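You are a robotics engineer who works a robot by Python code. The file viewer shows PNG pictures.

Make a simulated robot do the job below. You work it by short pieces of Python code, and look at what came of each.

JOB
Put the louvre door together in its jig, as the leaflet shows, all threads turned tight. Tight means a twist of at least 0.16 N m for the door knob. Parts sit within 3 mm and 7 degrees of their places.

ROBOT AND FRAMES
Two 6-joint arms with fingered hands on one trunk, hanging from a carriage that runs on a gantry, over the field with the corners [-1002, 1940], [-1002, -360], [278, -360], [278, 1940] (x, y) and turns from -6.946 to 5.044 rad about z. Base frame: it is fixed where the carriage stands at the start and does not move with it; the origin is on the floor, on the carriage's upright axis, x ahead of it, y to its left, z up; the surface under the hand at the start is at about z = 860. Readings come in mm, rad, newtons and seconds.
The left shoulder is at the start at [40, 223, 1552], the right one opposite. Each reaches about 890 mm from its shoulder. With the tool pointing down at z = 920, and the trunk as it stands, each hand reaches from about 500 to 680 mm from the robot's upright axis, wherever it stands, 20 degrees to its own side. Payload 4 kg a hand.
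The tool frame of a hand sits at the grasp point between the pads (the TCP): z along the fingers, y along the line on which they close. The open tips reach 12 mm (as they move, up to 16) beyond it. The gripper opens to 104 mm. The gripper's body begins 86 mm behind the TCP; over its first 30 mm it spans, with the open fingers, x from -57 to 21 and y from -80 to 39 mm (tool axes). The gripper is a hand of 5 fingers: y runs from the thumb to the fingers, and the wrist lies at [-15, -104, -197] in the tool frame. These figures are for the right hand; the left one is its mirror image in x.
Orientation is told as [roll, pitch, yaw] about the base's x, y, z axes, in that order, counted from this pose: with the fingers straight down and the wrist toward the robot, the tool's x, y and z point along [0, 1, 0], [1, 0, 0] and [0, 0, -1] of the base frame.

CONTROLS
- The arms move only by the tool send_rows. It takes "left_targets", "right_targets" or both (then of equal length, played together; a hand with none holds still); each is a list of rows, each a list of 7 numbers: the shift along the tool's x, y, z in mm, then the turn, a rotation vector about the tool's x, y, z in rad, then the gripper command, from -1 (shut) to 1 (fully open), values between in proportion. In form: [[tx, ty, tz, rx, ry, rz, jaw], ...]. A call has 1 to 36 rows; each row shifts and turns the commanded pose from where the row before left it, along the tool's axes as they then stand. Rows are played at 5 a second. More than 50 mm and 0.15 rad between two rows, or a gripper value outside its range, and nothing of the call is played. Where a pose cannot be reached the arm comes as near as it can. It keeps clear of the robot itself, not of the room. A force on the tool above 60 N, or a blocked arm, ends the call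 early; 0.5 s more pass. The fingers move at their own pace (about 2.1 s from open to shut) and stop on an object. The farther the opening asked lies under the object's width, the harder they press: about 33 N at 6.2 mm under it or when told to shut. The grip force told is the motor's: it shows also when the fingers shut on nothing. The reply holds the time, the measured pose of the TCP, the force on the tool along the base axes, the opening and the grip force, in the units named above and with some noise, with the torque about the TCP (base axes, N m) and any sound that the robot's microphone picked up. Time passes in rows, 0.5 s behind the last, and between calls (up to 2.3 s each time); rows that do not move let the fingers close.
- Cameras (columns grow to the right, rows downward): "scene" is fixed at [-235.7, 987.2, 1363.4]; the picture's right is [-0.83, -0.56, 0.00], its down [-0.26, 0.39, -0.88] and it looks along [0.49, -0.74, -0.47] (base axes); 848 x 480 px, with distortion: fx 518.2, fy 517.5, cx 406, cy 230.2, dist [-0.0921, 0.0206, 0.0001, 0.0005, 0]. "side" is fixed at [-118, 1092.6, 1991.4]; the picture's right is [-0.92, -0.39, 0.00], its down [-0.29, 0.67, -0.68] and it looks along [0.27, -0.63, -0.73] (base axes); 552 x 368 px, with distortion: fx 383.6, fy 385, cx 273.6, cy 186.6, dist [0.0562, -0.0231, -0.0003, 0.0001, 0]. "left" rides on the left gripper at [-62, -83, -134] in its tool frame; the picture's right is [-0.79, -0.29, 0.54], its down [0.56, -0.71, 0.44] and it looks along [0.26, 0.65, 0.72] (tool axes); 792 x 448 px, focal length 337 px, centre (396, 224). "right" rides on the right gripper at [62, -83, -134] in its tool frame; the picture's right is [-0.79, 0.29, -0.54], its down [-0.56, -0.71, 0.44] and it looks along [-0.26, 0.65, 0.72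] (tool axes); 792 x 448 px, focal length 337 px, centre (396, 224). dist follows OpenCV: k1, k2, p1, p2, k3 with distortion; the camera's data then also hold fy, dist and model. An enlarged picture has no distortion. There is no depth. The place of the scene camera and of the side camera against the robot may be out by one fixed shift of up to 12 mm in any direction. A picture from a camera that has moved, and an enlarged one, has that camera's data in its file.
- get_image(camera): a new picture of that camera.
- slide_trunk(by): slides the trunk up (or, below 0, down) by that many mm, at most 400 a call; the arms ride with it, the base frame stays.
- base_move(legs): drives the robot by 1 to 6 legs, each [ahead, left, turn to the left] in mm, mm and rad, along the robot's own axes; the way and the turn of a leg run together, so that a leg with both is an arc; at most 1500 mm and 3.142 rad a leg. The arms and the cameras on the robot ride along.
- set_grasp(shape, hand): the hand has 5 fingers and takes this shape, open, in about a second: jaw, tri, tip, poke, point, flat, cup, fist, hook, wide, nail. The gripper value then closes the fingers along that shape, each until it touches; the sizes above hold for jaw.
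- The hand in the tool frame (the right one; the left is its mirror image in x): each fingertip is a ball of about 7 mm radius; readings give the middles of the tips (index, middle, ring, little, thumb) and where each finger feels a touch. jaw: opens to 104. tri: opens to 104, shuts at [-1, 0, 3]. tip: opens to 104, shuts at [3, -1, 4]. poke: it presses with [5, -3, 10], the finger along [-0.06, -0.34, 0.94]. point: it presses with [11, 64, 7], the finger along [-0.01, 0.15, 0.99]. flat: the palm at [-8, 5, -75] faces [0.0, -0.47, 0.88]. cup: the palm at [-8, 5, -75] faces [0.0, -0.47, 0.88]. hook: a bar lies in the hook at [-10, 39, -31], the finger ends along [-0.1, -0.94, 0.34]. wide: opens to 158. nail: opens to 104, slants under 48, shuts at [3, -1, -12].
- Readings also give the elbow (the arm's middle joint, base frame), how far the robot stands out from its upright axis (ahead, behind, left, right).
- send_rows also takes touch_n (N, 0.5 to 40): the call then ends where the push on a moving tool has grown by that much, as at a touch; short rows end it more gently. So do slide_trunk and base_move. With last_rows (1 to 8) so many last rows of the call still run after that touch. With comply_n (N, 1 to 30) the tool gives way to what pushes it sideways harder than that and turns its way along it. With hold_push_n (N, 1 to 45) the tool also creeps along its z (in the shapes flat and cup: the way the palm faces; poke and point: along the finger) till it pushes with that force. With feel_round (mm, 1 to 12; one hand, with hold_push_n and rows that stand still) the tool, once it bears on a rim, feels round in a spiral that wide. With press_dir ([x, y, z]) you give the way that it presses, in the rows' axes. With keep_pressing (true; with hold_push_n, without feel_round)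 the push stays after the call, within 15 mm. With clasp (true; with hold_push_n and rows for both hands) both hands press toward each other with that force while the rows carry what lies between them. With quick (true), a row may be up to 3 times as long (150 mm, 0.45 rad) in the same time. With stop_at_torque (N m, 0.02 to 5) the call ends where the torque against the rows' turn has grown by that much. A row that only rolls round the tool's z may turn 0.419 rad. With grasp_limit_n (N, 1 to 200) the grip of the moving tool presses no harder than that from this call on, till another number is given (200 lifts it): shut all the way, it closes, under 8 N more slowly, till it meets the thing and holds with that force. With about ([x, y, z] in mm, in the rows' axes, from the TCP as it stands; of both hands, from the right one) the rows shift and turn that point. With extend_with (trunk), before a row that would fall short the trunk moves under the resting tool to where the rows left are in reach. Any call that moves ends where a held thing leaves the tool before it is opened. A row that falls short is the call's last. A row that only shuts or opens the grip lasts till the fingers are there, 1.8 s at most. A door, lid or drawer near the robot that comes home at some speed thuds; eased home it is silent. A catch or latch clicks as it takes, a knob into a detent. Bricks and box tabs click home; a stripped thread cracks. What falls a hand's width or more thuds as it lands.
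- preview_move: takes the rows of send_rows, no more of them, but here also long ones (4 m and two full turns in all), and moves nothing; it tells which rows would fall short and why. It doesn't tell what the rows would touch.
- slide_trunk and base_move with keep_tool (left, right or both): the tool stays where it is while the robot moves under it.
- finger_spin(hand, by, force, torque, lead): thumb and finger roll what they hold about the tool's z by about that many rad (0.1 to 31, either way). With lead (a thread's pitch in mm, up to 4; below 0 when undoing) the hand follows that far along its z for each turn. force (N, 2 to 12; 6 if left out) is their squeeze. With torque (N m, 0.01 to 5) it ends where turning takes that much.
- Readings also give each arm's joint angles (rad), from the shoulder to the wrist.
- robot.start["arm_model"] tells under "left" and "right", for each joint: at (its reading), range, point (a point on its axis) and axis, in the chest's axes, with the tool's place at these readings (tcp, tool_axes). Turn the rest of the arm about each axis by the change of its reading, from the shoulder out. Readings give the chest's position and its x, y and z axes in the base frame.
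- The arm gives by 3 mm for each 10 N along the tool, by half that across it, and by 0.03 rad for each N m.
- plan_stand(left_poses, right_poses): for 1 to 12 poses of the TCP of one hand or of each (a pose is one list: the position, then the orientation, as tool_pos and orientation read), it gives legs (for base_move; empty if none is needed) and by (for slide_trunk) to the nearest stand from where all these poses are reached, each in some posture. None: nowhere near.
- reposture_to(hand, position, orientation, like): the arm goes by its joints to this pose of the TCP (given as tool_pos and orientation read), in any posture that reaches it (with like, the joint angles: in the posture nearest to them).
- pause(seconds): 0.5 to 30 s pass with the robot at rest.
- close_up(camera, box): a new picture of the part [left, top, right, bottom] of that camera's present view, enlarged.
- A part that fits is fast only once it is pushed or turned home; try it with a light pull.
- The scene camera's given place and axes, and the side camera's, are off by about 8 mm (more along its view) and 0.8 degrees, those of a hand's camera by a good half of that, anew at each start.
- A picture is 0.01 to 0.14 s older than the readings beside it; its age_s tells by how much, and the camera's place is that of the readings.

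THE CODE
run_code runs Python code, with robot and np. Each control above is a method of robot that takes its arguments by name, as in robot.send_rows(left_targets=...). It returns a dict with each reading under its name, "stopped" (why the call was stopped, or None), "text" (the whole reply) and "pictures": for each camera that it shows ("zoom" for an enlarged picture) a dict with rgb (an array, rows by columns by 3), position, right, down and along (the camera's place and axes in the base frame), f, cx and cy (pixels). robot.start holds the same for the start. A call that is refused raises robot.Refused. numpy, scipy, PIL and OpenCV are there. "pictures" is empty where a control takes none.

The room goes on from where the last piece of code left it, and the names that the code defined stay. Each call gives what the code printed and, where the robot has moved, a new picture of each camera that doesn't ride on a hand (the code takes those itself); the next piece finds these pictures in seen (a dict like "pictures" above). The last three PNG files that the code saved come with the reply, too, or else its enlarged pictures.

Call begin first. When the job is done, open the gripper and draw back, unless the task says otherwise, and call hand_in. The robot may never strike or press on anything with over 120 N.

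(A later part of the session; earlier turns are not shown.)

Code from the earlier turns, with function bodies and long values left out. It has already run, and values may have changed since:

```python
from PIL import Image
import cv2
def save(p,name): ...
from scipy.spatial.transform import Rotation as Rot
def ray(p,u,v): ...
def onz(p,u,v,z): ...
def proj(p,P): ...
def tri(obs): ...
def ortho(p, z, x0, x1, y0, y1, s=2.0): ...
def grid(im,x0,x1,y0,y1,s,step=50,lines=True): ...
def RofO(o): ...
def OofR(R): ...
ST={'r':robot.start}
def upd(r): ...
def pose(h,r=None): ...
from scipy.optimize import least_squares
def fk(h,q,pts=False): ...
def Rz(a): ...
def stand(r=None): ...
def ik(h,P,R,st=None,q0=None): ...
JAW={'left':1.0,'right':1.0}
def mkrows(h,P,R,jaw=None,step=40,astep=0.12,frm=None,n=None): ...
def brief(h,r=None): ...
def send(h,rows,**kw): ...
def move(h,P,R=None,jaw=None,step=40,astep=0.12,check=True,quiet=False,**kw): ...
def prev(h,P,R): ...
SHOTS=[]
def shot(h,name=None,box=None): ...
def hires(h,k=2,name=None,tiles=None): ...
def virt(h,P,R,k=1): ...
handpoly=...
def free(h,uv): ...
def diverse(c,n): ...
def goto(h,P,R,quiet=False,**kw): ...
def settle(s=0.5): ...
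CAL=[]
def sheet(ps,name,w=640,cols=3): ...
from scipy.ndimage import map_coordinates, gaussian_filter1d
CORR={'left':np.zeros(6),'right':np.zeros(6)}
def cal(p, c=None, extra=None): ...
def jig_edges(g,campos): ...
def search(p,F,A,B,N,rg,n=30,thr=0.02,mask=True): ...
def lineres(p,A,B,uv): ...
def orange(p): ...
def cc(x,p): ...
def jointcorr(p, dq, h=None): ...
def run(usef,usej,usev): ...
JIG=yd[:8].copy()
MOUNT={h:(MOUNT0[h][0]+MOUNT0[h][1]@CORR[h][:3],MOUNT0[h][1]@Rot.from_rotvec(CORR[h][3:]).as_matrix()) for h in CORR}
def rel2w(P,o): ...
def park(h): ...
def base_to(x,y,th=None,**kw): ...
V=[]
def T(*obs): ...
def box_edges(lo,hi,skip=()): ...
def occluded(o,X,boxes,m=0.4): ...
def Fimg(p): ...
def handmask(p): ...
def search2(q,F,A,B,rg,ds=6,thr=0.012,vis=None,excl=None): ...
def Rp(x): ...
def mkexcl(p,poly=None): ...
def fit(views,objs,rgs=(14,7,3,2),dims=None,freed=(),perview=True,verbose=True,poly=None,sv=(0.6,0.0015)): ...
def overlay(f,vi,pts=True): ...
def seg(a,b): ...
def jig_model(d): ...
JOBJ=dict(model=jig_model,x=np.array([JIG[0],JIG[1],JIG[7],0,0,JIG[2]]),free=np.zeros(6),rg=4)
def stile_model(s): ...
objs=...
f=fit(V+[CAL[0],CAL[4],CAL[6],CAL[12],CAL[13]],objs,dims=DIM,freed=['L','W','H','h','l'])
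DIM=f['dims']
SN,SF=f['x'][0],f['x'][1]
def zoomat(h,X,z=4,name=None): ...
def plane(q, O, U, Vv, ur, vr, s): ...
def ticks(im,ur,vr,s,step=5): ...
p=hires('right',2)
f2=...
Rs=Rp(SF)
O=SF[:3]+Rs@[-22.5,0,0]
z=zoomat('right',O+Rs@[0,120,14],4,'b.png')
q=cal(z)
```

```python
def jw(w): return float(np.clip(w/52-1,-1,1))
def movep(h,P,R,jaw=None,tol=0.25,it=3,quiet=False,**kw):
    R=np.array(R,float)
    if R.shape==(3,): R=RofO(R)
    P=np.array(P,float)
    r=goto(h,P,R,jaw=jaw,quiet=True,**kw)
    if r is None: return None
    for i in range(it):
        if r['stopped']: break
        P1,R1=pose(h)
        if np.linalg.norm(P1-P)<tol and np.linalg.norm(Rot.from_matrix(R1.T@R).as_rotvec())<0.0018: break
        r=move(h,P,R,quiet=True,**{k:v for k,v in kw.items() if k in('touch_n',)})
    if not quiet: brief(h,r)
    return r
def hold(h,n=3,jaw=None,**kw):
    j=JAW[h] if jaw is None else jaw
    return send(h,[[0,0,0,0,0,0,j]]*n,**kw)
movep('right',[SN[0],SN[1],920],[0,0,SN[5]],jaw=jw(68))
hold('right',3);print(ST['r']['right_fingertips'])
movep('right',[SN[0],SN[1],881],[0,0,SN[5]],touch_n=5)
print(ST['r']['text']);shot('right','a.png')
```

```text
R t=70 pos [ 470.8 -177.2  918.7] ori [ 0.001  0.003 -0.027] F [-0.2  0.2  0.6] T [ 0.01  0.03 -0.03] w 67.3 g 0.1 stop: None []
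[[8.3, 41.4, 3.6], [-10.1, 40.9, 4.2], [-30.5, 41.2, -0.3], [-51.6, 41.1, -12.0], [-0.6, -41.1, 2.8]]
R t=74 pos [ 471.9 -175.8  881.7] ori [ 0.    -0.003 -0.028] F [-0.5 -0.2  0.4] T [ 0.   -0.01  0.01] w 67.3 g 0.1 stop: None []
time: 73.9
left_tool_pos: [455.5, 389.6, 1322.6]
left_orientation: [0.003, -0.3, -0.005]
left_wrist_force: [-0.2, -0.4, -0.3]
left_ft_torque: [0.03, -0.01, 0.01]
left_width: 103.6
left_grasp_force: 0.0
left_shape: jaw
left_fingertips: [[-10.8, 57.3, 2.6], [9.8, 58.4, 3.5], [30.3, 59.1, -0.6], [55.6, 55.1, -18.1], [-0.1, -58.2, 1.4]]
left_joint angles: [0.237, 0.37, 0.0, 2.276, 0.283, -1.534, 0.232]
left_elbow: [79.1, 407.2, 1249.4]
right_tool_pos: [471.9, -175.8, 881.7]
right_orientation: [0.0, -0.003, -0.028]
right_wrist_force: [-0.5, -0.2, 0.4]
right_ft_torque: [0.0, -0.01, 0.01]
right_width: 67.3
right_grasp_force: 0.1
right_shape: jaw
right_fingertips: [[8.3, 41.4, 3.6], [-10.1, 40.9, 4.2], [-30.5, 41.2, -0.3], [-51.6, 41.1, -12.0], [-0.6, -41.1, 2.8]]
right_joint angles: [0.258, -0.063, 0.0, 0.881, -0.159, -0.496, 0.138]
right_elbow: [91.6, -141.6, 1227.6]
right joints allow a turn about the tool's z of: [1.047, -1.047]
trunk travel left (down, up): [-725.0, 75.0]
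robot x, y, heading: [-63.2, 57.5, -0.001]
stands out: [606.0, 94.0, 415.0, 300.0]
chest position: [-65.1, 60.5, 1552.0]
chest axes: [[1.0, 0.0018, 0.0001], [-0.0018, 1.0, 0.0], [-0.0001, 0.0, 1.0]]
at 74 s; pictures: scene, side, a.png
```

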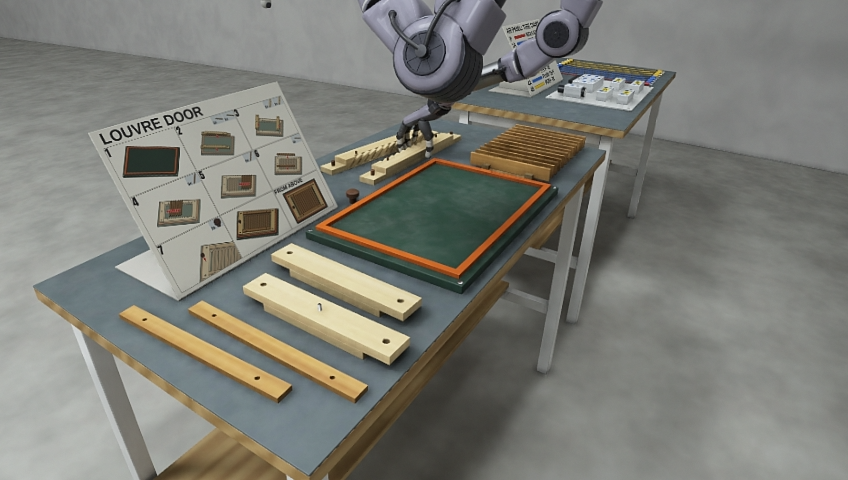

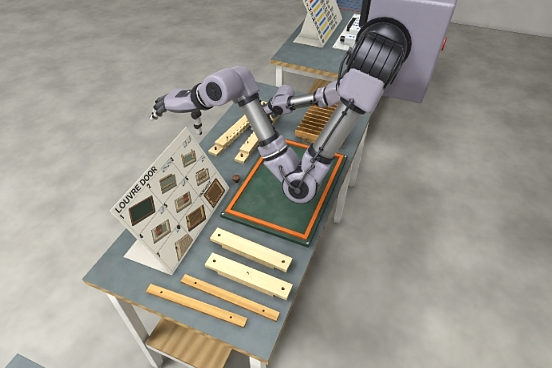

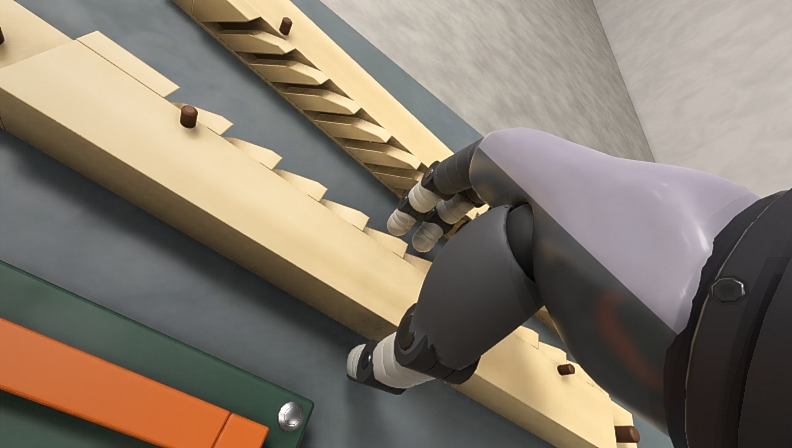

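```python
def stand(r=None):
    r=r or ST['r']; c=np.array(r['chest position']); ax=np.array(r['chest axes']); hd=r['robot x, y, heading'][2]
    a=np.arctan2(ax[1][0],ax[0][0]) if abs(np.angle(np.exp(1j*(np.arctan2(ax[1][0],ax[0][0])-hd))))<abs(np.angle(np.exp(1j*(np.arctan2(ax[0][1],ax[0][0])-hd)))) and abs(np.sin(hd))>0.1 else None
    return np.r_[c,hd+np.angle(np.exp(1j*((a if a is not None else np.arctan2(ax[0][1],ax[0][0]))-hd)))]
move('right',[470,-176,940],[0,0,SN[5]])
j=JAW['right']
def tst(d,n=1):
    P0=pose('right')[0];r=send('right',[[*d,0,0,0,j]]*n);P1=pose('right')[0];print(d,n,'tool-axes move',(pose('right')[1].T@(P1-P0)).round(2),r['right_orientation'],r['right_joint angles'])
for d in ([0,0,0],[0,0,0],[0,1,0],[0,1,0],[0,1,0],[0,0,0],[0,-1,0],[0,-1,0],[0,-1,0],[0,-1,0],[1,0,0],[1,0,0],[1,0,0],[-1,0,0],[-1,0,0],[-1,0,0],[0,0,1],[0,0,1],[0,0,-1],[0,0,-1],[0,0,-1]): tst(d)
```

```text
R t=75 pos [ 466.9 -176.8  939. ] ori [ 0.     0.005 -0.027] F [-0.4 -0.7  0.2] T [-0.03  0.01  0.  ] w 67.3 g 0.0 stop: None []
[0, 0, 0] 1 tool-axes move [-0.2   0.11  0.4 ] [0.0, 0.005, -0.027] [0.173, -0.073, 0.0, 1.218, -0.119, -0.752, 0.077]
[0, 0, 0] 1 tool-axes move [-0.1  0.  -0. ] [0.0, 0.005, -0.027] [0.173, -0.073, 0.0, 1.218, -0.119, -0.752, 0.077]
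[0, 1, 0] 1 tool-axes move [ 0.68  2.87 -1.71] [0.0, 0.005, -0.027] [0.178, -0.073, 0.0, 1.211, -0.117, -0.75, 0.077]
[0, 1, 0] 1 tool-axes move [1.04 1.37 0.09] [0.0, 0.005, -0.027] [0.18, -0.073, 0.0, 1.208, -0.119, -0.749, 0.079]
[0, 1, 0] 1 tool-axes move [-1.07  1.03 -0.01] [0.0, 0.005, -0.027] [0.185, -0.073, 0.0, 1.201, -0.119, -0.749, 0.079]
[0, 0, 0] 1 tool-axes move [-0.01 -0.3   0.  ] [0.0, 0.005, -0.027] [0.185, -0.073, 0.0, 1.201, -0.119, -0.749, 0.079]
[0, -1, 0] 1 tool-axes move [ 1.05 -1.82  2.11] [0.0, 0.005, -0.027] [0.182, -0.073, 0.0, 1.203, -0.119, -0.745, 0.079]
[0, -1, 0] 1 tool-axes move [ 0.01  0.2  -0.2 ] [0.0, 0.005, -0.027] [0.182, -0.073, 0.0, 1.203, -0.119, -0.745, 0.079]
[0, -1, 0] 1 tool-axes move [-0.63 -1.28 -0.09] [0.0, 0.005, -0.027] [0.176, -0.075, 0.0, 1.21, -0.12, -0.747, 0.079]
[0, -1, 0] 1 tool-axes move [-0.51 -0.49 -0.1 ] [0.0, 0.005, -0.027] [0.175, -0.073, 0.0, 1.213, -0.119, -0.749, 0.079]
[1, 0, 0] 1 tool-axes move [ 1.38 -0.94 -0.8 ] [0.0, 0.005, -0.027] [0.173, -0.075, 0.0, 1.215, -0.12, -0.749, 0.079]
[1, 0, 0] 1 tool-axes move [-0.07  1.1   0.49] [0.0, 0.005, -0.027] [0.173, -0.079, 0.0, 1.213, -0.126, -0.749, 0.08]
[1, 0, 0] 1 tool-axes move [ 2.49 -0.57  0.2 ] [0.0, 0.005, -0.027] [0.175, -0.08, 0.0, 1.211, -0.129, -0.747, 0.082]
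[-1, 0, 0] 1 tool-axes move [-1.58  0.64  0.4 ] [0.0, 0.005, -0.027] [0.173, -0.079, 0.0, 1.213, -0.126, -0.747, 0.08]
[-1, 0, 0] 1 tool-axes move [-0.04 -1.3  -0.19] [0.0, 0.005, -0.027] [0.173, -0.075, 0.0, 1.215, -0.122, -0.749, 0.079]
[-1, 0, 0] 1 tool-axes move [ 0.1 -0.   0. ] [0.0, 0.005, -0.027] [0.173, -0.075, 0.0, 1.215, -0.122, -0.749, 0.079]
[0, 0, 1] 1 tool-axes move [0.  0.  0.1] [0.0, 0.005, -0.027] [0.173, -0.075, 0.0, 1.215, -0.122, -0.749, 0.079]
[0, 0, 1] 1 tool-axes move [-2.02 -0.84  1.6 ] [0.0, 0.005, -0.027] [0.173, -0.073, 0.0, 1.208, -0.12, -0.744, 0.079]
[0, 0, -1] 1 tool-axes move [-0.17  1.2  -0.61] [0.0, 0.005, -0.027] [0.173, -0.075, 0.0, 1.213, -0.12, -0.747, 0.079]
[0, 0, -1] 1 tool-axes move [ 0.63  1.17 -2.51] [0.0, 0.005, -0.027] [0.171, -0.075, 0.0, 1.218, -0.12, -0.75, 0.077]
[0, 0, -1] 1 tool-axes move [ 0.36 -1.41  0.61] [0.0, 0.005, -0.027] [0.171, -0.075, 0.0, 1.222, -0.119, -0.754, 0.077]
at 84 s; pictures: scene, side
```

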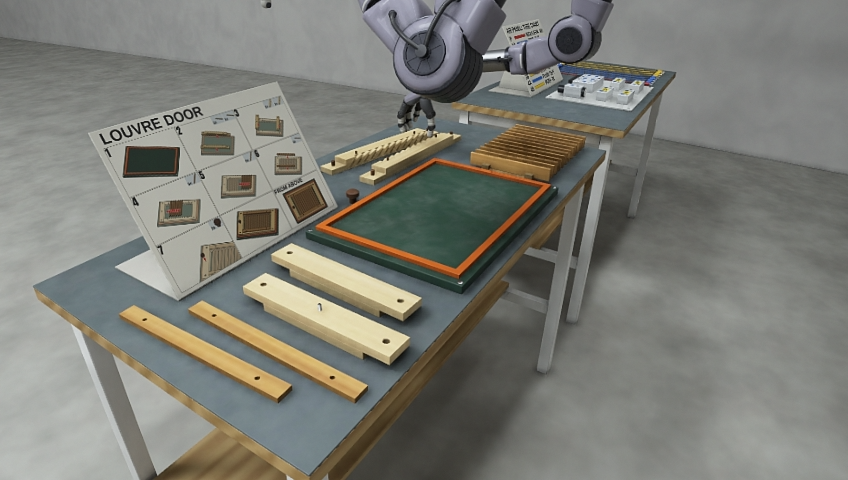

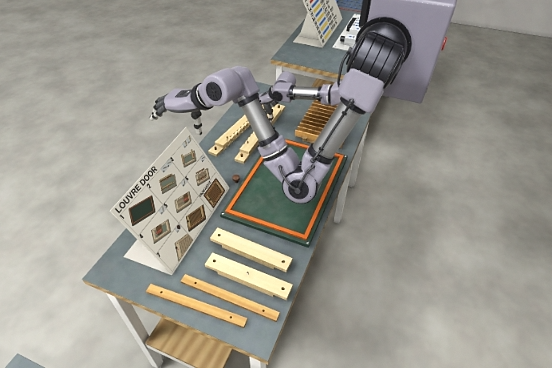

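```python
def fixed(model,x,**k): return dict(model=model,x=np.array(x,float),free=np.zeros(6),**k)
def truetool(p,q):
    t,A=MOUNT[p['cam']];C=np.array([q['right'],q['down'],q['along']]).T;R=C@A.T;return q['position']-R@t,R
scene0=[fixed(stile_model(1),SN),fixed(stile_model(-1),SF),JOBJ]
cum=np.zeros(3);log=[]
for d in ([0,0,0],[0,1,0],[0,1,0],[0,1,0],[0,-1,0],[0,-1,0],[0,-1,0],[1,0,0],[1,0,0],[-1,0,0],[-1,0,0],[0,0,1],[0,0,1],[0,0,-1],[0,0,-1]):
    r=send('right',[[*d,0,0,0,j]]);cum+=d;p=shot('right')
    ff=fit([p],scene0,dims=DIM,rgs=(4,2),verbose=False,sv=(3,0.002));Pt,Rt=truetool(p,ff['Q'][0])
    log.append(np.r_[cum,pose('right')[0],Pt,OofR(Rt)*1000])
log=np.array(log);Rt=pose('right')[1]
for l in log: print(l[:3],'read',(Rt.T@(l[3:6]-log[0,6:9])).round(1),'seen',(Rt.T@(l[6:9]-log[0,6:9])).round(2),l[9:].round(1))
```

```text
[0. 0. 0.] read [-0.4 -0.1  1. ] seen [0. 0. 0.] [  3.6   4.2 -28.4]
[0. 1. 0.] read [-1.   1.7 -0.1] seen [-0.49  1.45 -0.1 ] [  3.2   3.8 -28.3]
[0. 2. 0.] read [-1.7  2.8  0.3] seen [-0.51  3.12 -0.06] [  4.1   4.  -28.1]
[0. 3. 0.] read [-1.8  2.6  0.3] seen [-0.48  2.89  0.05] [  4.    4.3 -28.1]
[0. 2. 0.] read [-1.9  2.7  0.3] seen [-0.54  2.9   0.02] [  3.8   4.1 -28.2]
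[0. 1. 0.] read [-1.6  1.8  1.2] seen [-0.37  1.16 -0.  ] [  3.    4.3 -28.5]
[0. 0. 0.] read [-1.8  1.1  0.8] seen [-0.12 -0.17  0.07] [  3.4   3.9 -28.3]
[1. 0. 0.] read [-1.8  1.3  0.7] seen [-0.1   0.04 -0.04] [  3.3   3.7 -28.3]
[2. 0. 0.] read [0.7 0.2 0.9] seen [ 1.55  0.22 -0.01] [  3.1   4.1 -28.3]
[1. 0. 0.] read [0.6 0.2 0.9] seen [1.4  0.24 0.02] [  3.3   4.  -28.4]
[0. 0. 0.] read [-0.6 -1.5 -0. ] seen [-0.17  0.06  0.03] [  4.1   4.  -28.4]
[0. 0. 1.] read [-2.3  1.5  0.7] seen [-0.54 -0.05  1.11] [  3.7   4.  -28.2]
[0. 0. 2.] read [-2.3  0.3  1.9] seen [-0.42 -0.03  2.03] [  2.8   3.4 -28.7]
[0. 0. 1.] read [-1.1 -0.5  0.4] seen [-0.12  0.94  1.  ] [  3.3   3.9 -28.4]
[0. 0. 0.] read [-2.5  2.1  0.7] seen [-0.15  0.98 -0.15] [  3.5   4.2 -28.4]
at 90 s; pictures: scene, side
```

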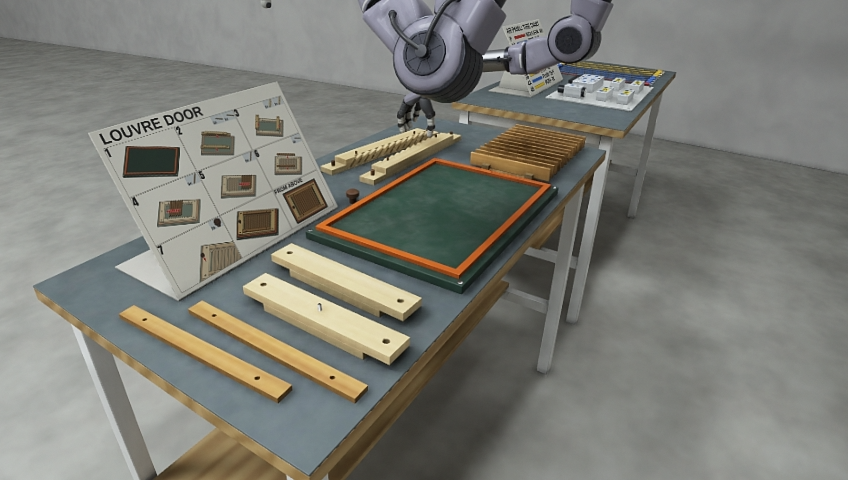

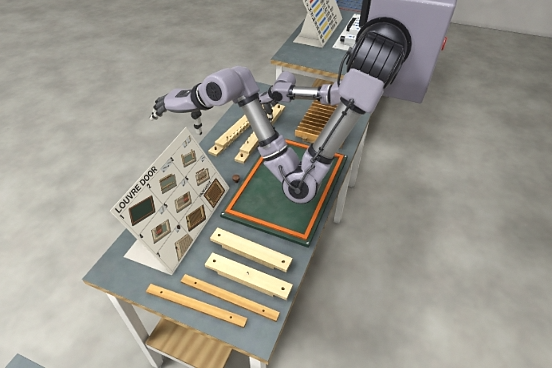

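```python
def rel(h,d=(0,0,0),rv=(0,0,0),jaw=None,step=40,astep=0.12,piv=None,quiet=False,n=None,**kw):
    P,R=pose(h);dR=Rot.from_rotvec(rv).as_matrix();P1=P+np.array(d,float)
    if piv is not None: P1=P1+(dR-np.eye(3))@(P-np.array(piv,float))
    r=send(h,mkrows(h,P1,dR@R,jaw,step,astep,n=n),**kw)
    if not quiet: brief(h,r)
    return r
def locate(h,scene,k=1,poly=None,rgs=(6,3,2),extra=[],name=None,verbose=False):
    p=shot(h) if k==1 else hires(h,k)
    ff=fit([p],extra+scene,dims=DIM,rgs=rgs,verbose=verbose,sv=(1.5,0.002),poly=poly);Pt,Rt=truetool(p,ff['Q'][0])
    if name: Image.fromarray(overlay(ff,0)).save(name)
    print('seen tool',Pt.round(2),OofR(Rt).round(4).tolist(),'n',sum(len(o[3]) for o in ff['OB']));ff['tool']=(Pt,Rt)
    return ff
def correct(h,ff,P,R,**kw):
    R=np.array(R,float)
    if R.shape==(3,): R=RofO(R)
    Pt,Rt=ff['tool'];return rel(h,np.array(P)-Pt,Rot.from_matrix(R@Rt.T).as_rotvec(),**kw)
ff=locate('right',scene0)
correct('right',ff,[SN[0],SN[1]+2,881.5],[0,0,SN[5]],touch_n=6)
ff=locate('right',scene0)
r=hold('right',8,jaw=-1,grasp_limit_n=30);brief('right');print(r['text'])
```

```text
seen tool [ 468.69 -175.24  940.29] [0.0035, 0.0043, -0.0284] n 134
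R t=93 pos [ 469.4 -174.6  881.6] ori [-0.006  0.001 -0.026] F [ 0.5  0.2 -0.3] T [ 0.04 -0.03  0.03] w 67.3 g 0.0 stop: None []
seen tool [ 469.15 -173.05  881.44] [-0.0039, 0.0, -0.0282] n 80
R t=96 pos [ 469.4 -174.7  882.1] ori [-0.006 -0.001 -0.021] F [-0.23  0.35  0.9 ] T [ 0.   -0.08  0.15] w 34.3 g 30.2 stop: None []
time: 96.5
left_tool_pos: [455.4, 389.5, 1322.5]
left_orientation: [0.003, -0.3, -0.005]
left_wrist_force: [0.1, 0.7, 0.3]
left_mean force: [0.17, -0.13, 0.0]
left_ft_torque: [0.01, -0.03, 0.04]
left_width: 103.6
left_grasp_force: 0.1
left_shape: jaw
left_fingertips: [[-10.8, 57.3, 2.6], [9.8, 58.4, 3.5], [30.3, 59.1, -0.6], [55.6, 55.1, -18.1], [-0.1, -58.2, 1.4]]
left_joint angles: [0.237, 0.37, 0.0, 2.276, 0.283, -1.534, 0.232]
left_elbow: [79.1, 407.2, 1249.4]
right_tool_pos: [469.4, -174.7, 882.1]
right_orientation: [-0.006, -0.001, -0.021]
right_wrist_force: [-1.2, -1.0, 1.9]
right_mean force: [-0.23, 0.35, 0.9]
right_ft_torque: [0.0, -0.08, 0.15]
right_width: 34.3
right_grasp_force: 30.2
right_shape: jaw
right_fingertips: [[8.3, 24.4, 3.7], [-10.7, 26.9, 4.3], [-28.6, 26.8, 0.1], [-47.5, 21.1, -11.7], [-0.3, -27.0, 3.0]]
right_touch: [[6.6, 21.4, 4.7], [-10.0, 22.7, 4.2], [-28.6, 22.1, -0.3], [-47.8, 20.2, -7.0], [-0.3, -22.7, 3.0]]
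right_joint angles: [0.25, -0.068, 0.0, 0.899, -0.169, -0.506, 0.136]
right_elbow: [92.8, -139.8, 1228.3]
right joints allow a turn about the tool's z of: [1.222, -1.047]
trunk travel left (down, up): [-725.0, 75.0]
robot x, y, heading: [-63.2, 57.5, -0.001]
stands out: [596.0, 94.0, 415.0, 298.0]
chest position: [-65.2, 60.5, 1552.0]
chest axes: [[1.0, 0.0018, 0.0], [-0.0018, 1.0, 0.0], [0.0, 0.0, 1.0]]
at 96 s; pictures: scene, side
```

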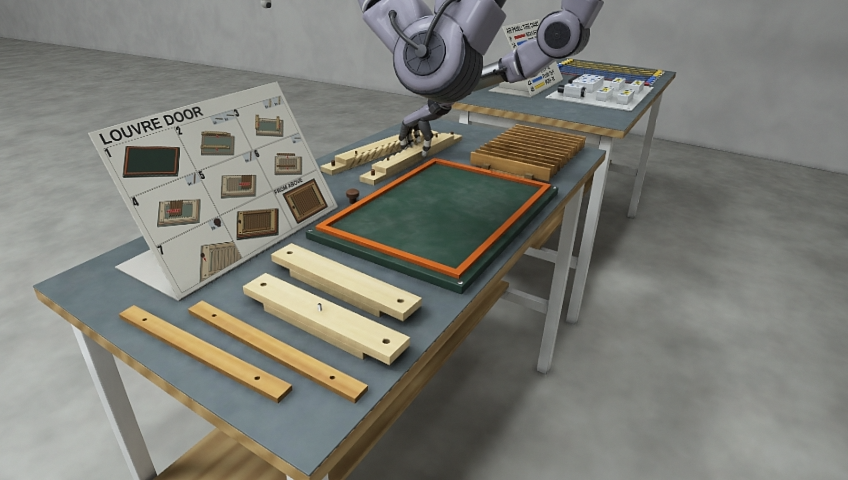

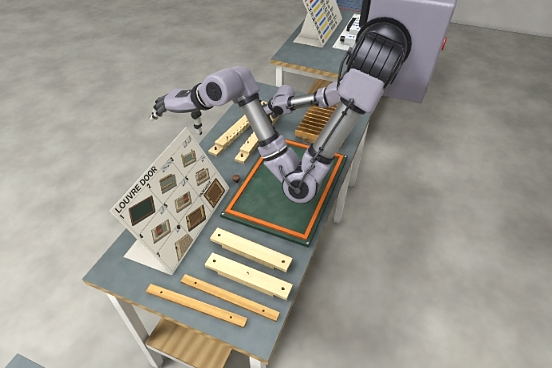

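```python
rel('right',[0,0,15],step=5);rel('right',[0,0,65],step=20);settle(1);brief('right');print(ST['r']['right_touch'])
def inhand(h,model,guess,scene,k=2,rgs=(16,8,3,2),name='a.png',poly=None,sig=[5,5,5,.05,.05,.05]):
    # guess: (t,R) of the part in the tool frame
    p=hires(h,k) if k>1 else shot(h);P,R=pose(h)
    x=np.r_[P+R@guess[0],Rot.from_matrix(R@guess[1]).as_euler('xyz')]
    ff=fit([p],[dict(model=model,x=x,free=np.ones(6),sig=sig)]+scene,dims=DIM,rgs=rgs,verbose=False,sv=(1.2,0.002),poly=poly)
    Pt,Rt=truetool(p,ff['Q'][0]);x=ff['x'][0];ff['tool']=(Pt,Rt);ff['grip']=(Rt.T@(x[:3]-Pt),Rt.T@Rp(x))
    print('part',x[:3].round(2),x[3:].round(4).tolist(),'n',[sum(len(o[3]) for o in ff['OB'] if o[1]==i) for i in range(1+len(scene))],'in tool',ff['grip'][0].round(2),'tool',Pt.round(1),OofR(Rt).round(4).tolist())
    if name: Image.fromarray(overlay(ff,0)).save(name)
    return ff
Pt,Rt=ff['tool'];G=(Rt.T@(SN[:3]-Pt),Rt.T@Rp(SN));print(G[0])
ff=inhand('right',stile_model(1),G,scene0[1:]);G=ff['grip']
```

```text
R t=98 pos [ 469.1 -172.5  896.5] ori [-0.004  0.002 -0.031] F [-0.6 -0.2 -3.8] T [ 0.   -0.02  0.02] w 33.9 g 29.9 stop: None []
R t=99 pos [ 468.7 -175.   961.1] ori [-0.004  0.002 -0.031] F [-0.7  0.  -3. ] T [-0.01  0.01 -0.01] w 33.4 g 30.3 stop: None []
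R t=100 pos [ 468.6 -174.8  961.4] ori [-0.004  0.002 -0.031] F [-0.07 -0.25 -2.95] T [-0.02 -0.01 -0.02] w 33.1 g 30.1 stop: None []
[[7.3, 22.7, 4.4], [-9.4, 22.3, 3.7], [-28.2, 22.5, 0.6], [-48.1, 21.2, -7.6], [0.1, -20.8, 2.9]]
[-2.526  1.042 21.511]
part [ 468.57 -176.42  938.94] [-0.0059, 0.0188, -0.0609] n [49, 43, 22] in tool [-2.77 -0.6  21.93] tool [ 469.3 -173.6  960.9] [-0.0035, 0.0004, -0.0327]
at 100 s; pictures: scene, side, a.png
```

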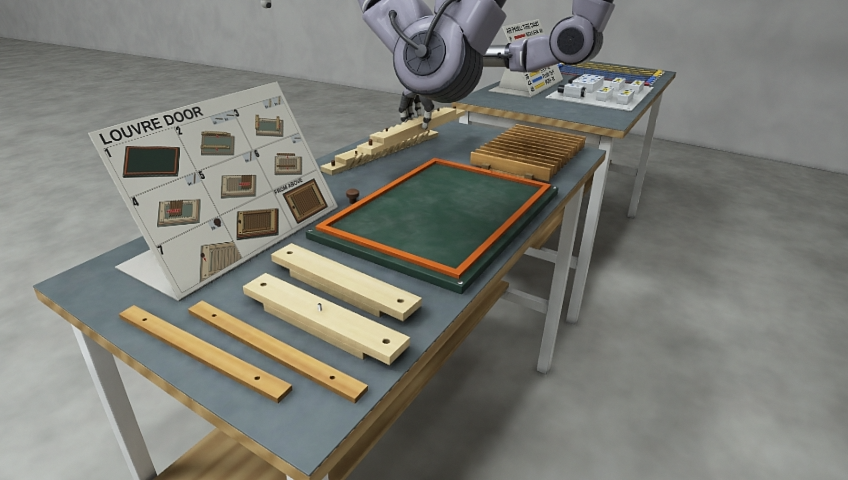

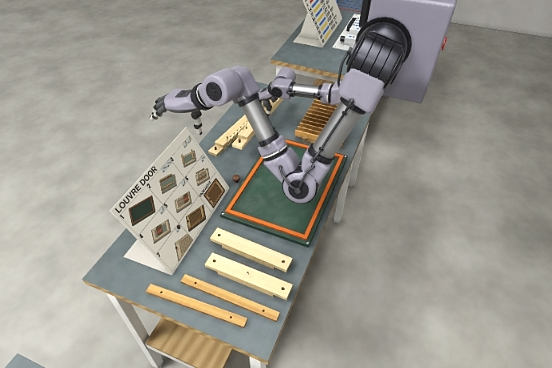

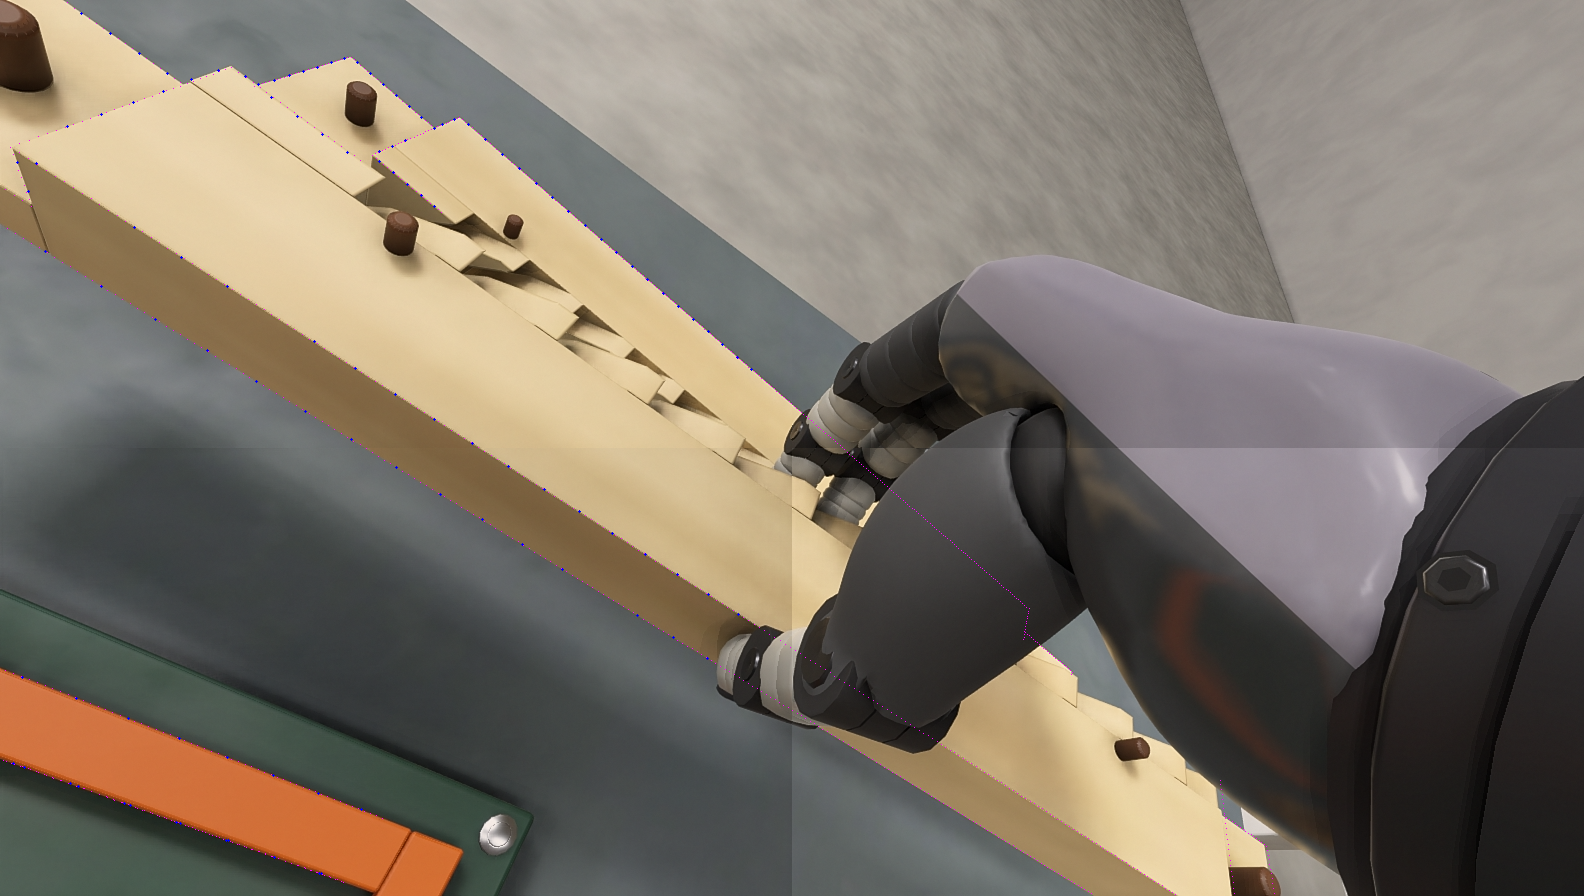

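```python
gp=np.array([(1584,372),(1500,380),(1380,330),(1050,246),(955,270),(845,335),(765,450),(810,540),(805,610),(708,635),(708,705),(800,735),(935,765),(1040,660),(1088,622),(1145,735),(1245,835),(1335,885),(1335,900),(1590,900)],float)
grippoly=np.stack([792-gp[:,0]/2,gp[:,1]/2],1).astype(np.float32)
TN=np.array([JIG[0]-123.5,JIG[1],878.05,0,0,JIG[2]]);TF=np.array([JIG[0]+123.5,JIG[1],878.05,0,0,JIG[2]])
st=stand();base_to(st[0]+TN[0]+3-468.6,st[1]+TN[1]+176.4,0);brief('right')
def partmove(h,ff,x,**kw):
    # move so that the held part goes from its fitted pose to x
    x0=ff['x'][0];x=np.array(x,float);dR=Rp(x)@Rp(x0).T;Pt,Rt=ff['tool']
    d=x[:3]+dR@(Pt-x0[:3])-Pt
    return rel(h,d,Rot.from_matrix(dR).as_rotvec(),**kw)
ff=inhand('right',stile_model(1),G,[JOBJ],poly=grippoly,name=None);G=ff['grip']
partmove('right',ff,TN+[3,0,20,0,0,0],step=15)
st=stand();print(goto('left',[150,520,1120],[-0.35,0.2,-0.3]) is not None);settle()
ff=inhand('right',stile_model(1),G,[JOBJ],poly=grippoly);G=ff['grip'];pl=hires('left',2,'b.png')
```

```text
stand [-424.5    326.4   1552.1     -0.001] None
R t=103 pos [109.8  91.2 959.7] ori [-0.004  0.002 -0.033] F [-0.6 -0.4 -3.2] T [ 0.01 -0.02  0.01] w 33.1 g 29.7 stop: None []
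part [109.82  88.02 938.94] [0.0103, 0.0191, -0.0653] n [76, 200] in tool [-2.69 -0.58 22.29] tool [110.5  90.8 961.2] [-0.0031, -0.0002, -0.0353]
R t=105 pos [113.7  92.9 920.9] ori [-0.016 -0.014  0.028] F [ 0.6 -0.2 -2.9] T [-0.02  0.02  0.  ] w 33.3 g 29.8 stop: None []
L t=106 pos [ 147.8  519.6 1122.2] ori [-0.351  0.198 -0.302] F [ 0.2  0.8 -0.3] T [0.01 0.02 0.01] w 103.6 g 0.1 stop: None []
True
part [112.84  89.01 899.43] [0.0046, 0.0069, -0.0053] n [76, 135] in tool [-2.83 -0.8  22.24] tool [113.2  92.2 921.6] [-0.015, -0.0145, 0.0292]
at 107 s; pictures: scene, side, a.png, b.png
```

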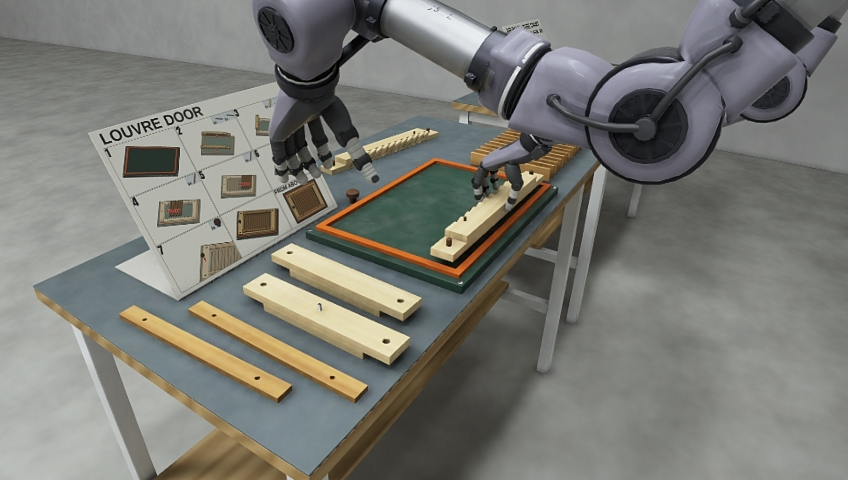

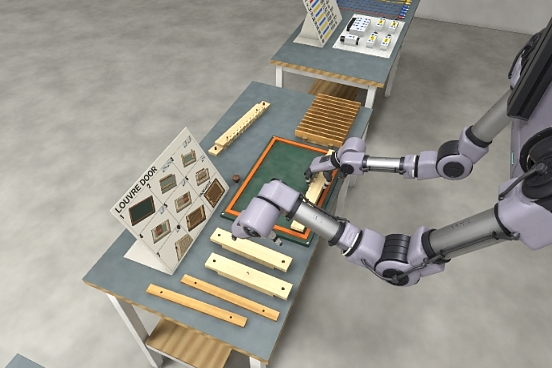

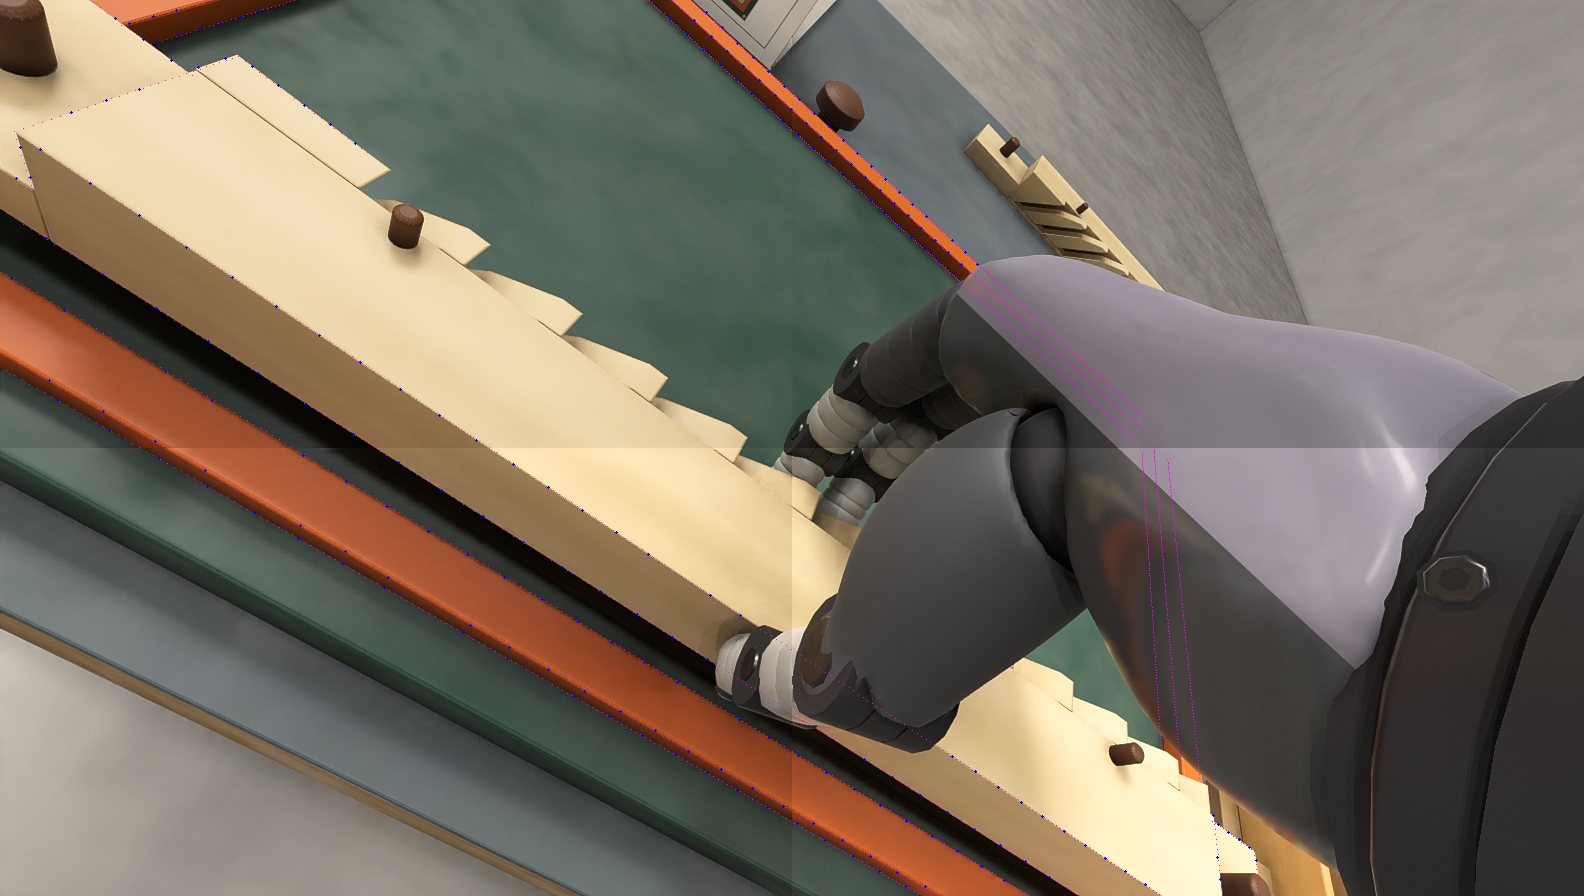

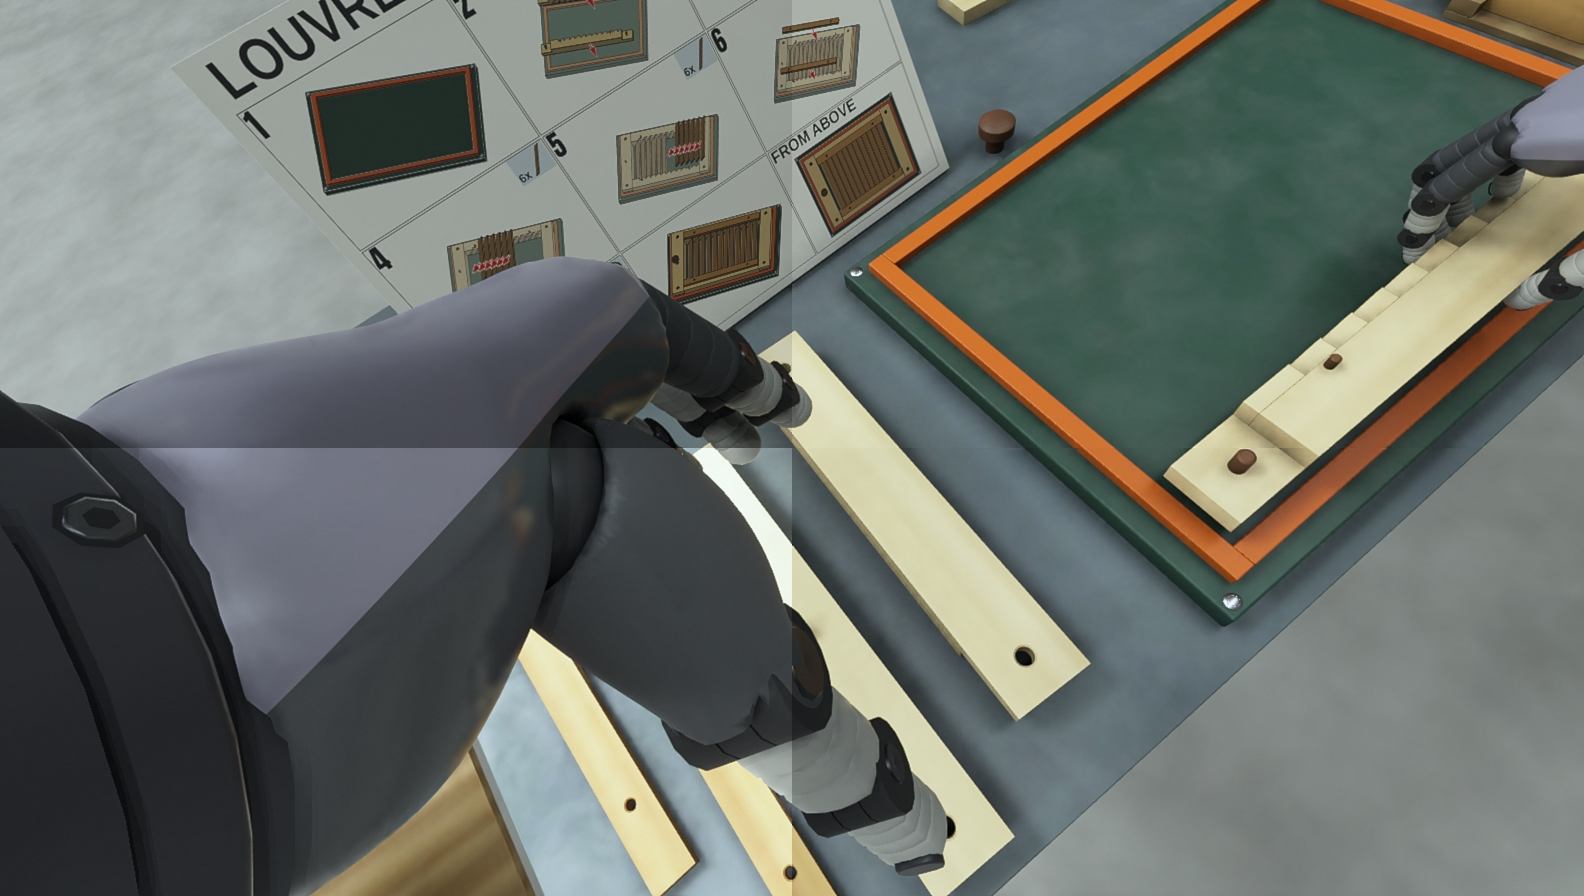

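```python
def inhand(h,model,guess,scene,k=2,rgs=(16,8,3,2),name='a.png',poly=None,sig=[5,5,5,.05,.05,.05],obs=None,ko=1):
    p=hires(h,k) if k>1 else shot(h);P,R=pose(h);views=[p]
    if obs: views.append(hires(obs,ko) if ko>1 else shot(obs))
    x=np.r_[P+R@guess[0],Rot.from_matrix(R@guess[1]).as_euler('xyz')]
    ff=fit(views,[dict(model=model,x=x,free=np.ones(6),sig=sig)]+scene,dims=DIM,rgs=rgs,verbose=False,sv=(1.2,0.002),poly=grippoly if poly is None else poly)
    Pt,Rt=truetool(p,ff['Q'][0]);x=ff['x'][0];ff['tool']=(Pt,Rt);ff['grip']=(Rt.T@(x[:3]-Pt),Rt.T@Rp(x))
    print('part',x[:3].round(2),x[3:].round(4).tolist(),'n',[sum(len(o[3]) for o in ff['OB'] if o[1]==i) for i in range(1+len(scene))],'in tool',ff['grip'][0].round(2),'tool',Pt.round(1),OofR(Rt).round(4).tolist())
    if name: Image.fromarray(overlay(ff,0)).save(name)
    return ff
partmove('right',ff,TN+[3,3,12,0.03,0,0],touch_n=3)
ff=inhand('right',stile_model(1),G,[JOBJ],obs='left',k=1,name=None,rgs=(6,3,2));G=ff['grip']
partmove('right',ff,TN+[3,3,9.5,0.03,0,0],touch_n=3)
r=rel('right',[0,-6,0],step=0.7,touch_n=2.5)
ff=inhand('right',stile_model(1),G,[JOBJ],obs='left',k=1,name=None,rgs=(6,3,2));G=ff['grip'];print(TN)
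```

```text
R t=108 pos [112.5  93.9 910.8] ori [ 0.011 -0.026  0.029] F [-0.9 -0.5 -3.3] T [ 0.   -0.01 -0.03] w 33.3 g 29.9 stop: None []
part [112.14  93.71 889.26] [0.0241, 0.0003, -0.0098] n [169, 414] in tool [-1.12 -0.79 22.51] tool [112.3  94.6 911.8] [0.0118, -0.0275, 0.0282]
R t=108 pos [114.   94.  908.4] ori [ 0.01  -0.028  0.045] F [-0.4 -0.5 -3.4] T [-0.02  0.01  0.01] w 33.3 g 30.7 stop: None []
R t=111 pos [114.7  89.1 906.8] ori [ 0.012 -0.027  0.044] F [-0.4  0.9 -2.9] T [ 0.03 -0.05  0.01] w 33.3 g 30.1 stop: stopped in row 9 (right hand): the force on the tool changed by as much as was asked; the commanded pose now lies on the row's line, as far along as the tool got []
part [114.58  89.38 886.58] [0.0271, -0.0016, 0.0002] n [174, 428] in tool [-1.62 -0.66 22.68] tool [114.6  90.7 909.3] [0.0141, -0.0279, 0.0426]
[109.64   89.426 878.05    0.      0.     -0.001]
at 111 s; pictures: scene, side
```

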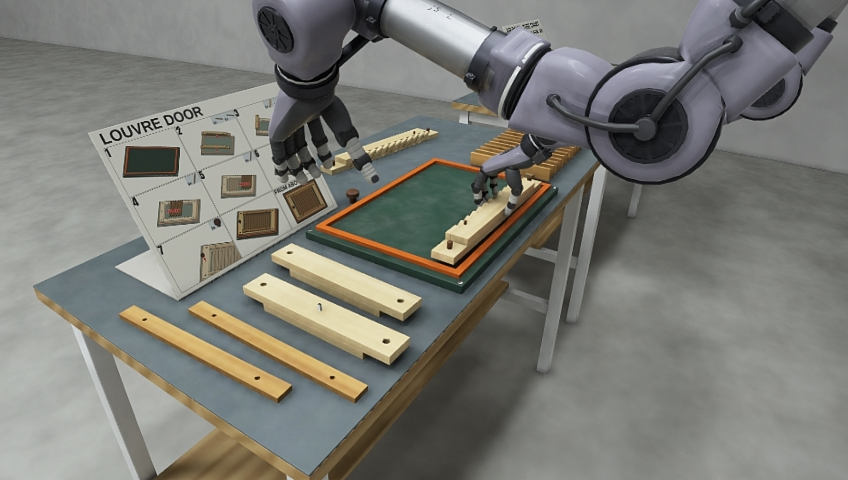

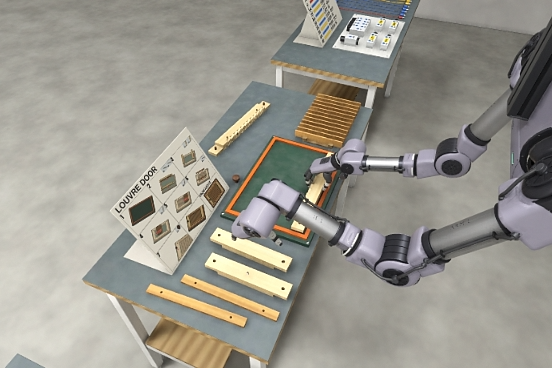

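```python
partmove('right',ff,TN+[4,-0.6,-0.5,0,0,0],touch_n=5,step=1.5)
settle();brief('right')
ff=inhand('right',stile_model(1),G,[JOBJ],obs='left',k=1,name=None,rgs=(6,3,2));G=ff['grip']
```

```text
R t=113 pos [115.5  90.7 900.1] ori [-0.013 -0.021  0.047] F [ 0.5  2.5 -0.3] T [-0.04  0.09 -0.06] w 33.2 g 29.9 stop: None []
R t=113 pos [115.5  90.7 900.1] ori [-0.014 -0.02   0.044] F [-0.09  2.91 -0.42] T [-0.01  0.04 -0.07] w 33.2 g 29.6 stop: None []
part [113.59  89.59 879.3 ] [-0.001, -0.0042, 0.0002] n [144, 417] in tool [-1.86 -0.62 22.52] tool [113.7  91.8 901.8] [-0.0133, -0.0199, 0.0424]
at 113 s; pictures: scene, side
```

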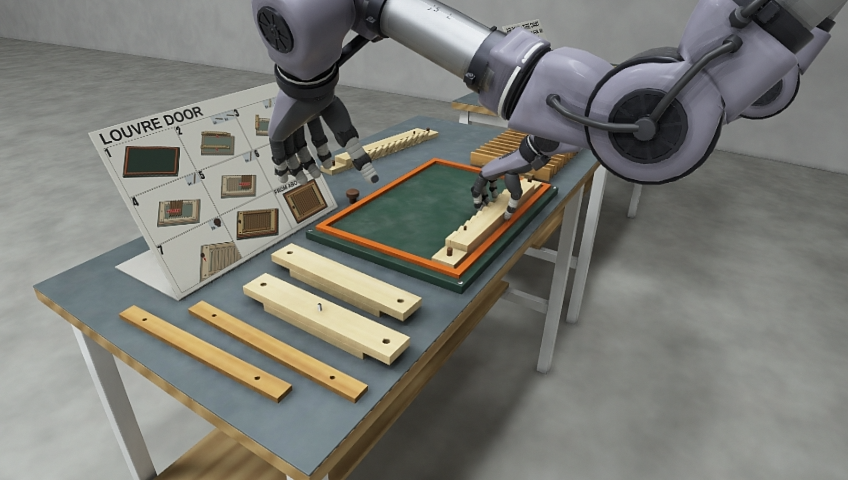

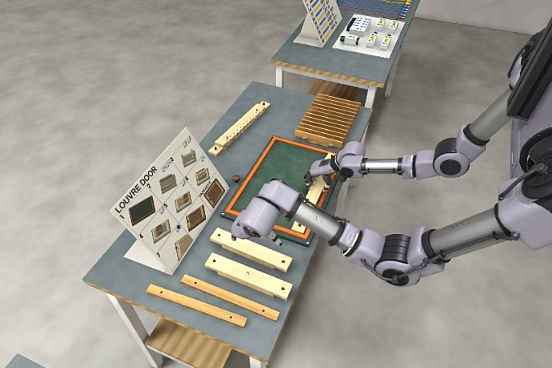

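```python
rel('right',[-6,0.3,0],step=0.8,touch_n=6);settle();brief('right')
hold('right',3,jaw=jw(52));hold('right',3,jaw=jw(66));brief('right')
rel('right',[0,0,30],step=10);rel('right',[60,-40,90],rv=[0.2,0.2,0]);settle()
pr=hires('right',2);pl=hires('left',2)
f=fit([pr,pl],[dict(model=stile_model(1),x=TN,free=np.ones(6)),JOBJ],dims=DIM,rgs=(8,3,2),sv=(1.2,0.002));print(TN)
Image.fromarray(overlay(f,0)).save('a.png')
```

```text
R t=115 pos [110.2  89.7 900. ] ori [-0.015 -0.025  0.044] F [ 2.7  2.6 -2. ] T [-0.01 -0.01 -0.02] w 32.8 g 30.1 stop: None []
R t=116 pos [110.3  89.7 900. ] ori [-0.015 -0.025  0.044] F [ 2.28  2.59 -1.48] T [ 0.01  0.01 -0.02] w 32.8 g 30.1 stop: None []
R t=119 pos [108.7  89.9 900.9] ori [-0.015 -0.023  0.045] F [-0.04 -0.3  -0.08] T [ 0.    0.   -0.01] w 65.0 g 0.0 stop: None []
R t=120 pos [107.5  89.4 929.2] ori [-0.015 -0.023  0.045] F [ 0.9 -0.1  0.4] T [-0.03  0.    0.03] w 65.4 g 0.0 stop: None []
R t=121 pos [ 166.8   49.5 1019.5] ori [0.204 0.164 0.062] F [-0.4 -0.6  0.2] T [ 0.    0.   -0.01] w 65.4 g 0.0 stop: None []
pts 646 med 0.12 {}
 obj 0 [109.19  88.75 877.85] [0.001, -0.0028, -0.0008] n 117
 view corr [[-0.7, -1.0, -0.5, -0.1, -0.7, 1.2], [0.6, -0.2, 0.8, 0.3, 0.9, 0.2]]
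[109.64   89.426 878.05    0.      0.     -0.001]
at 122 s; pictures: scene, side, a.png
```

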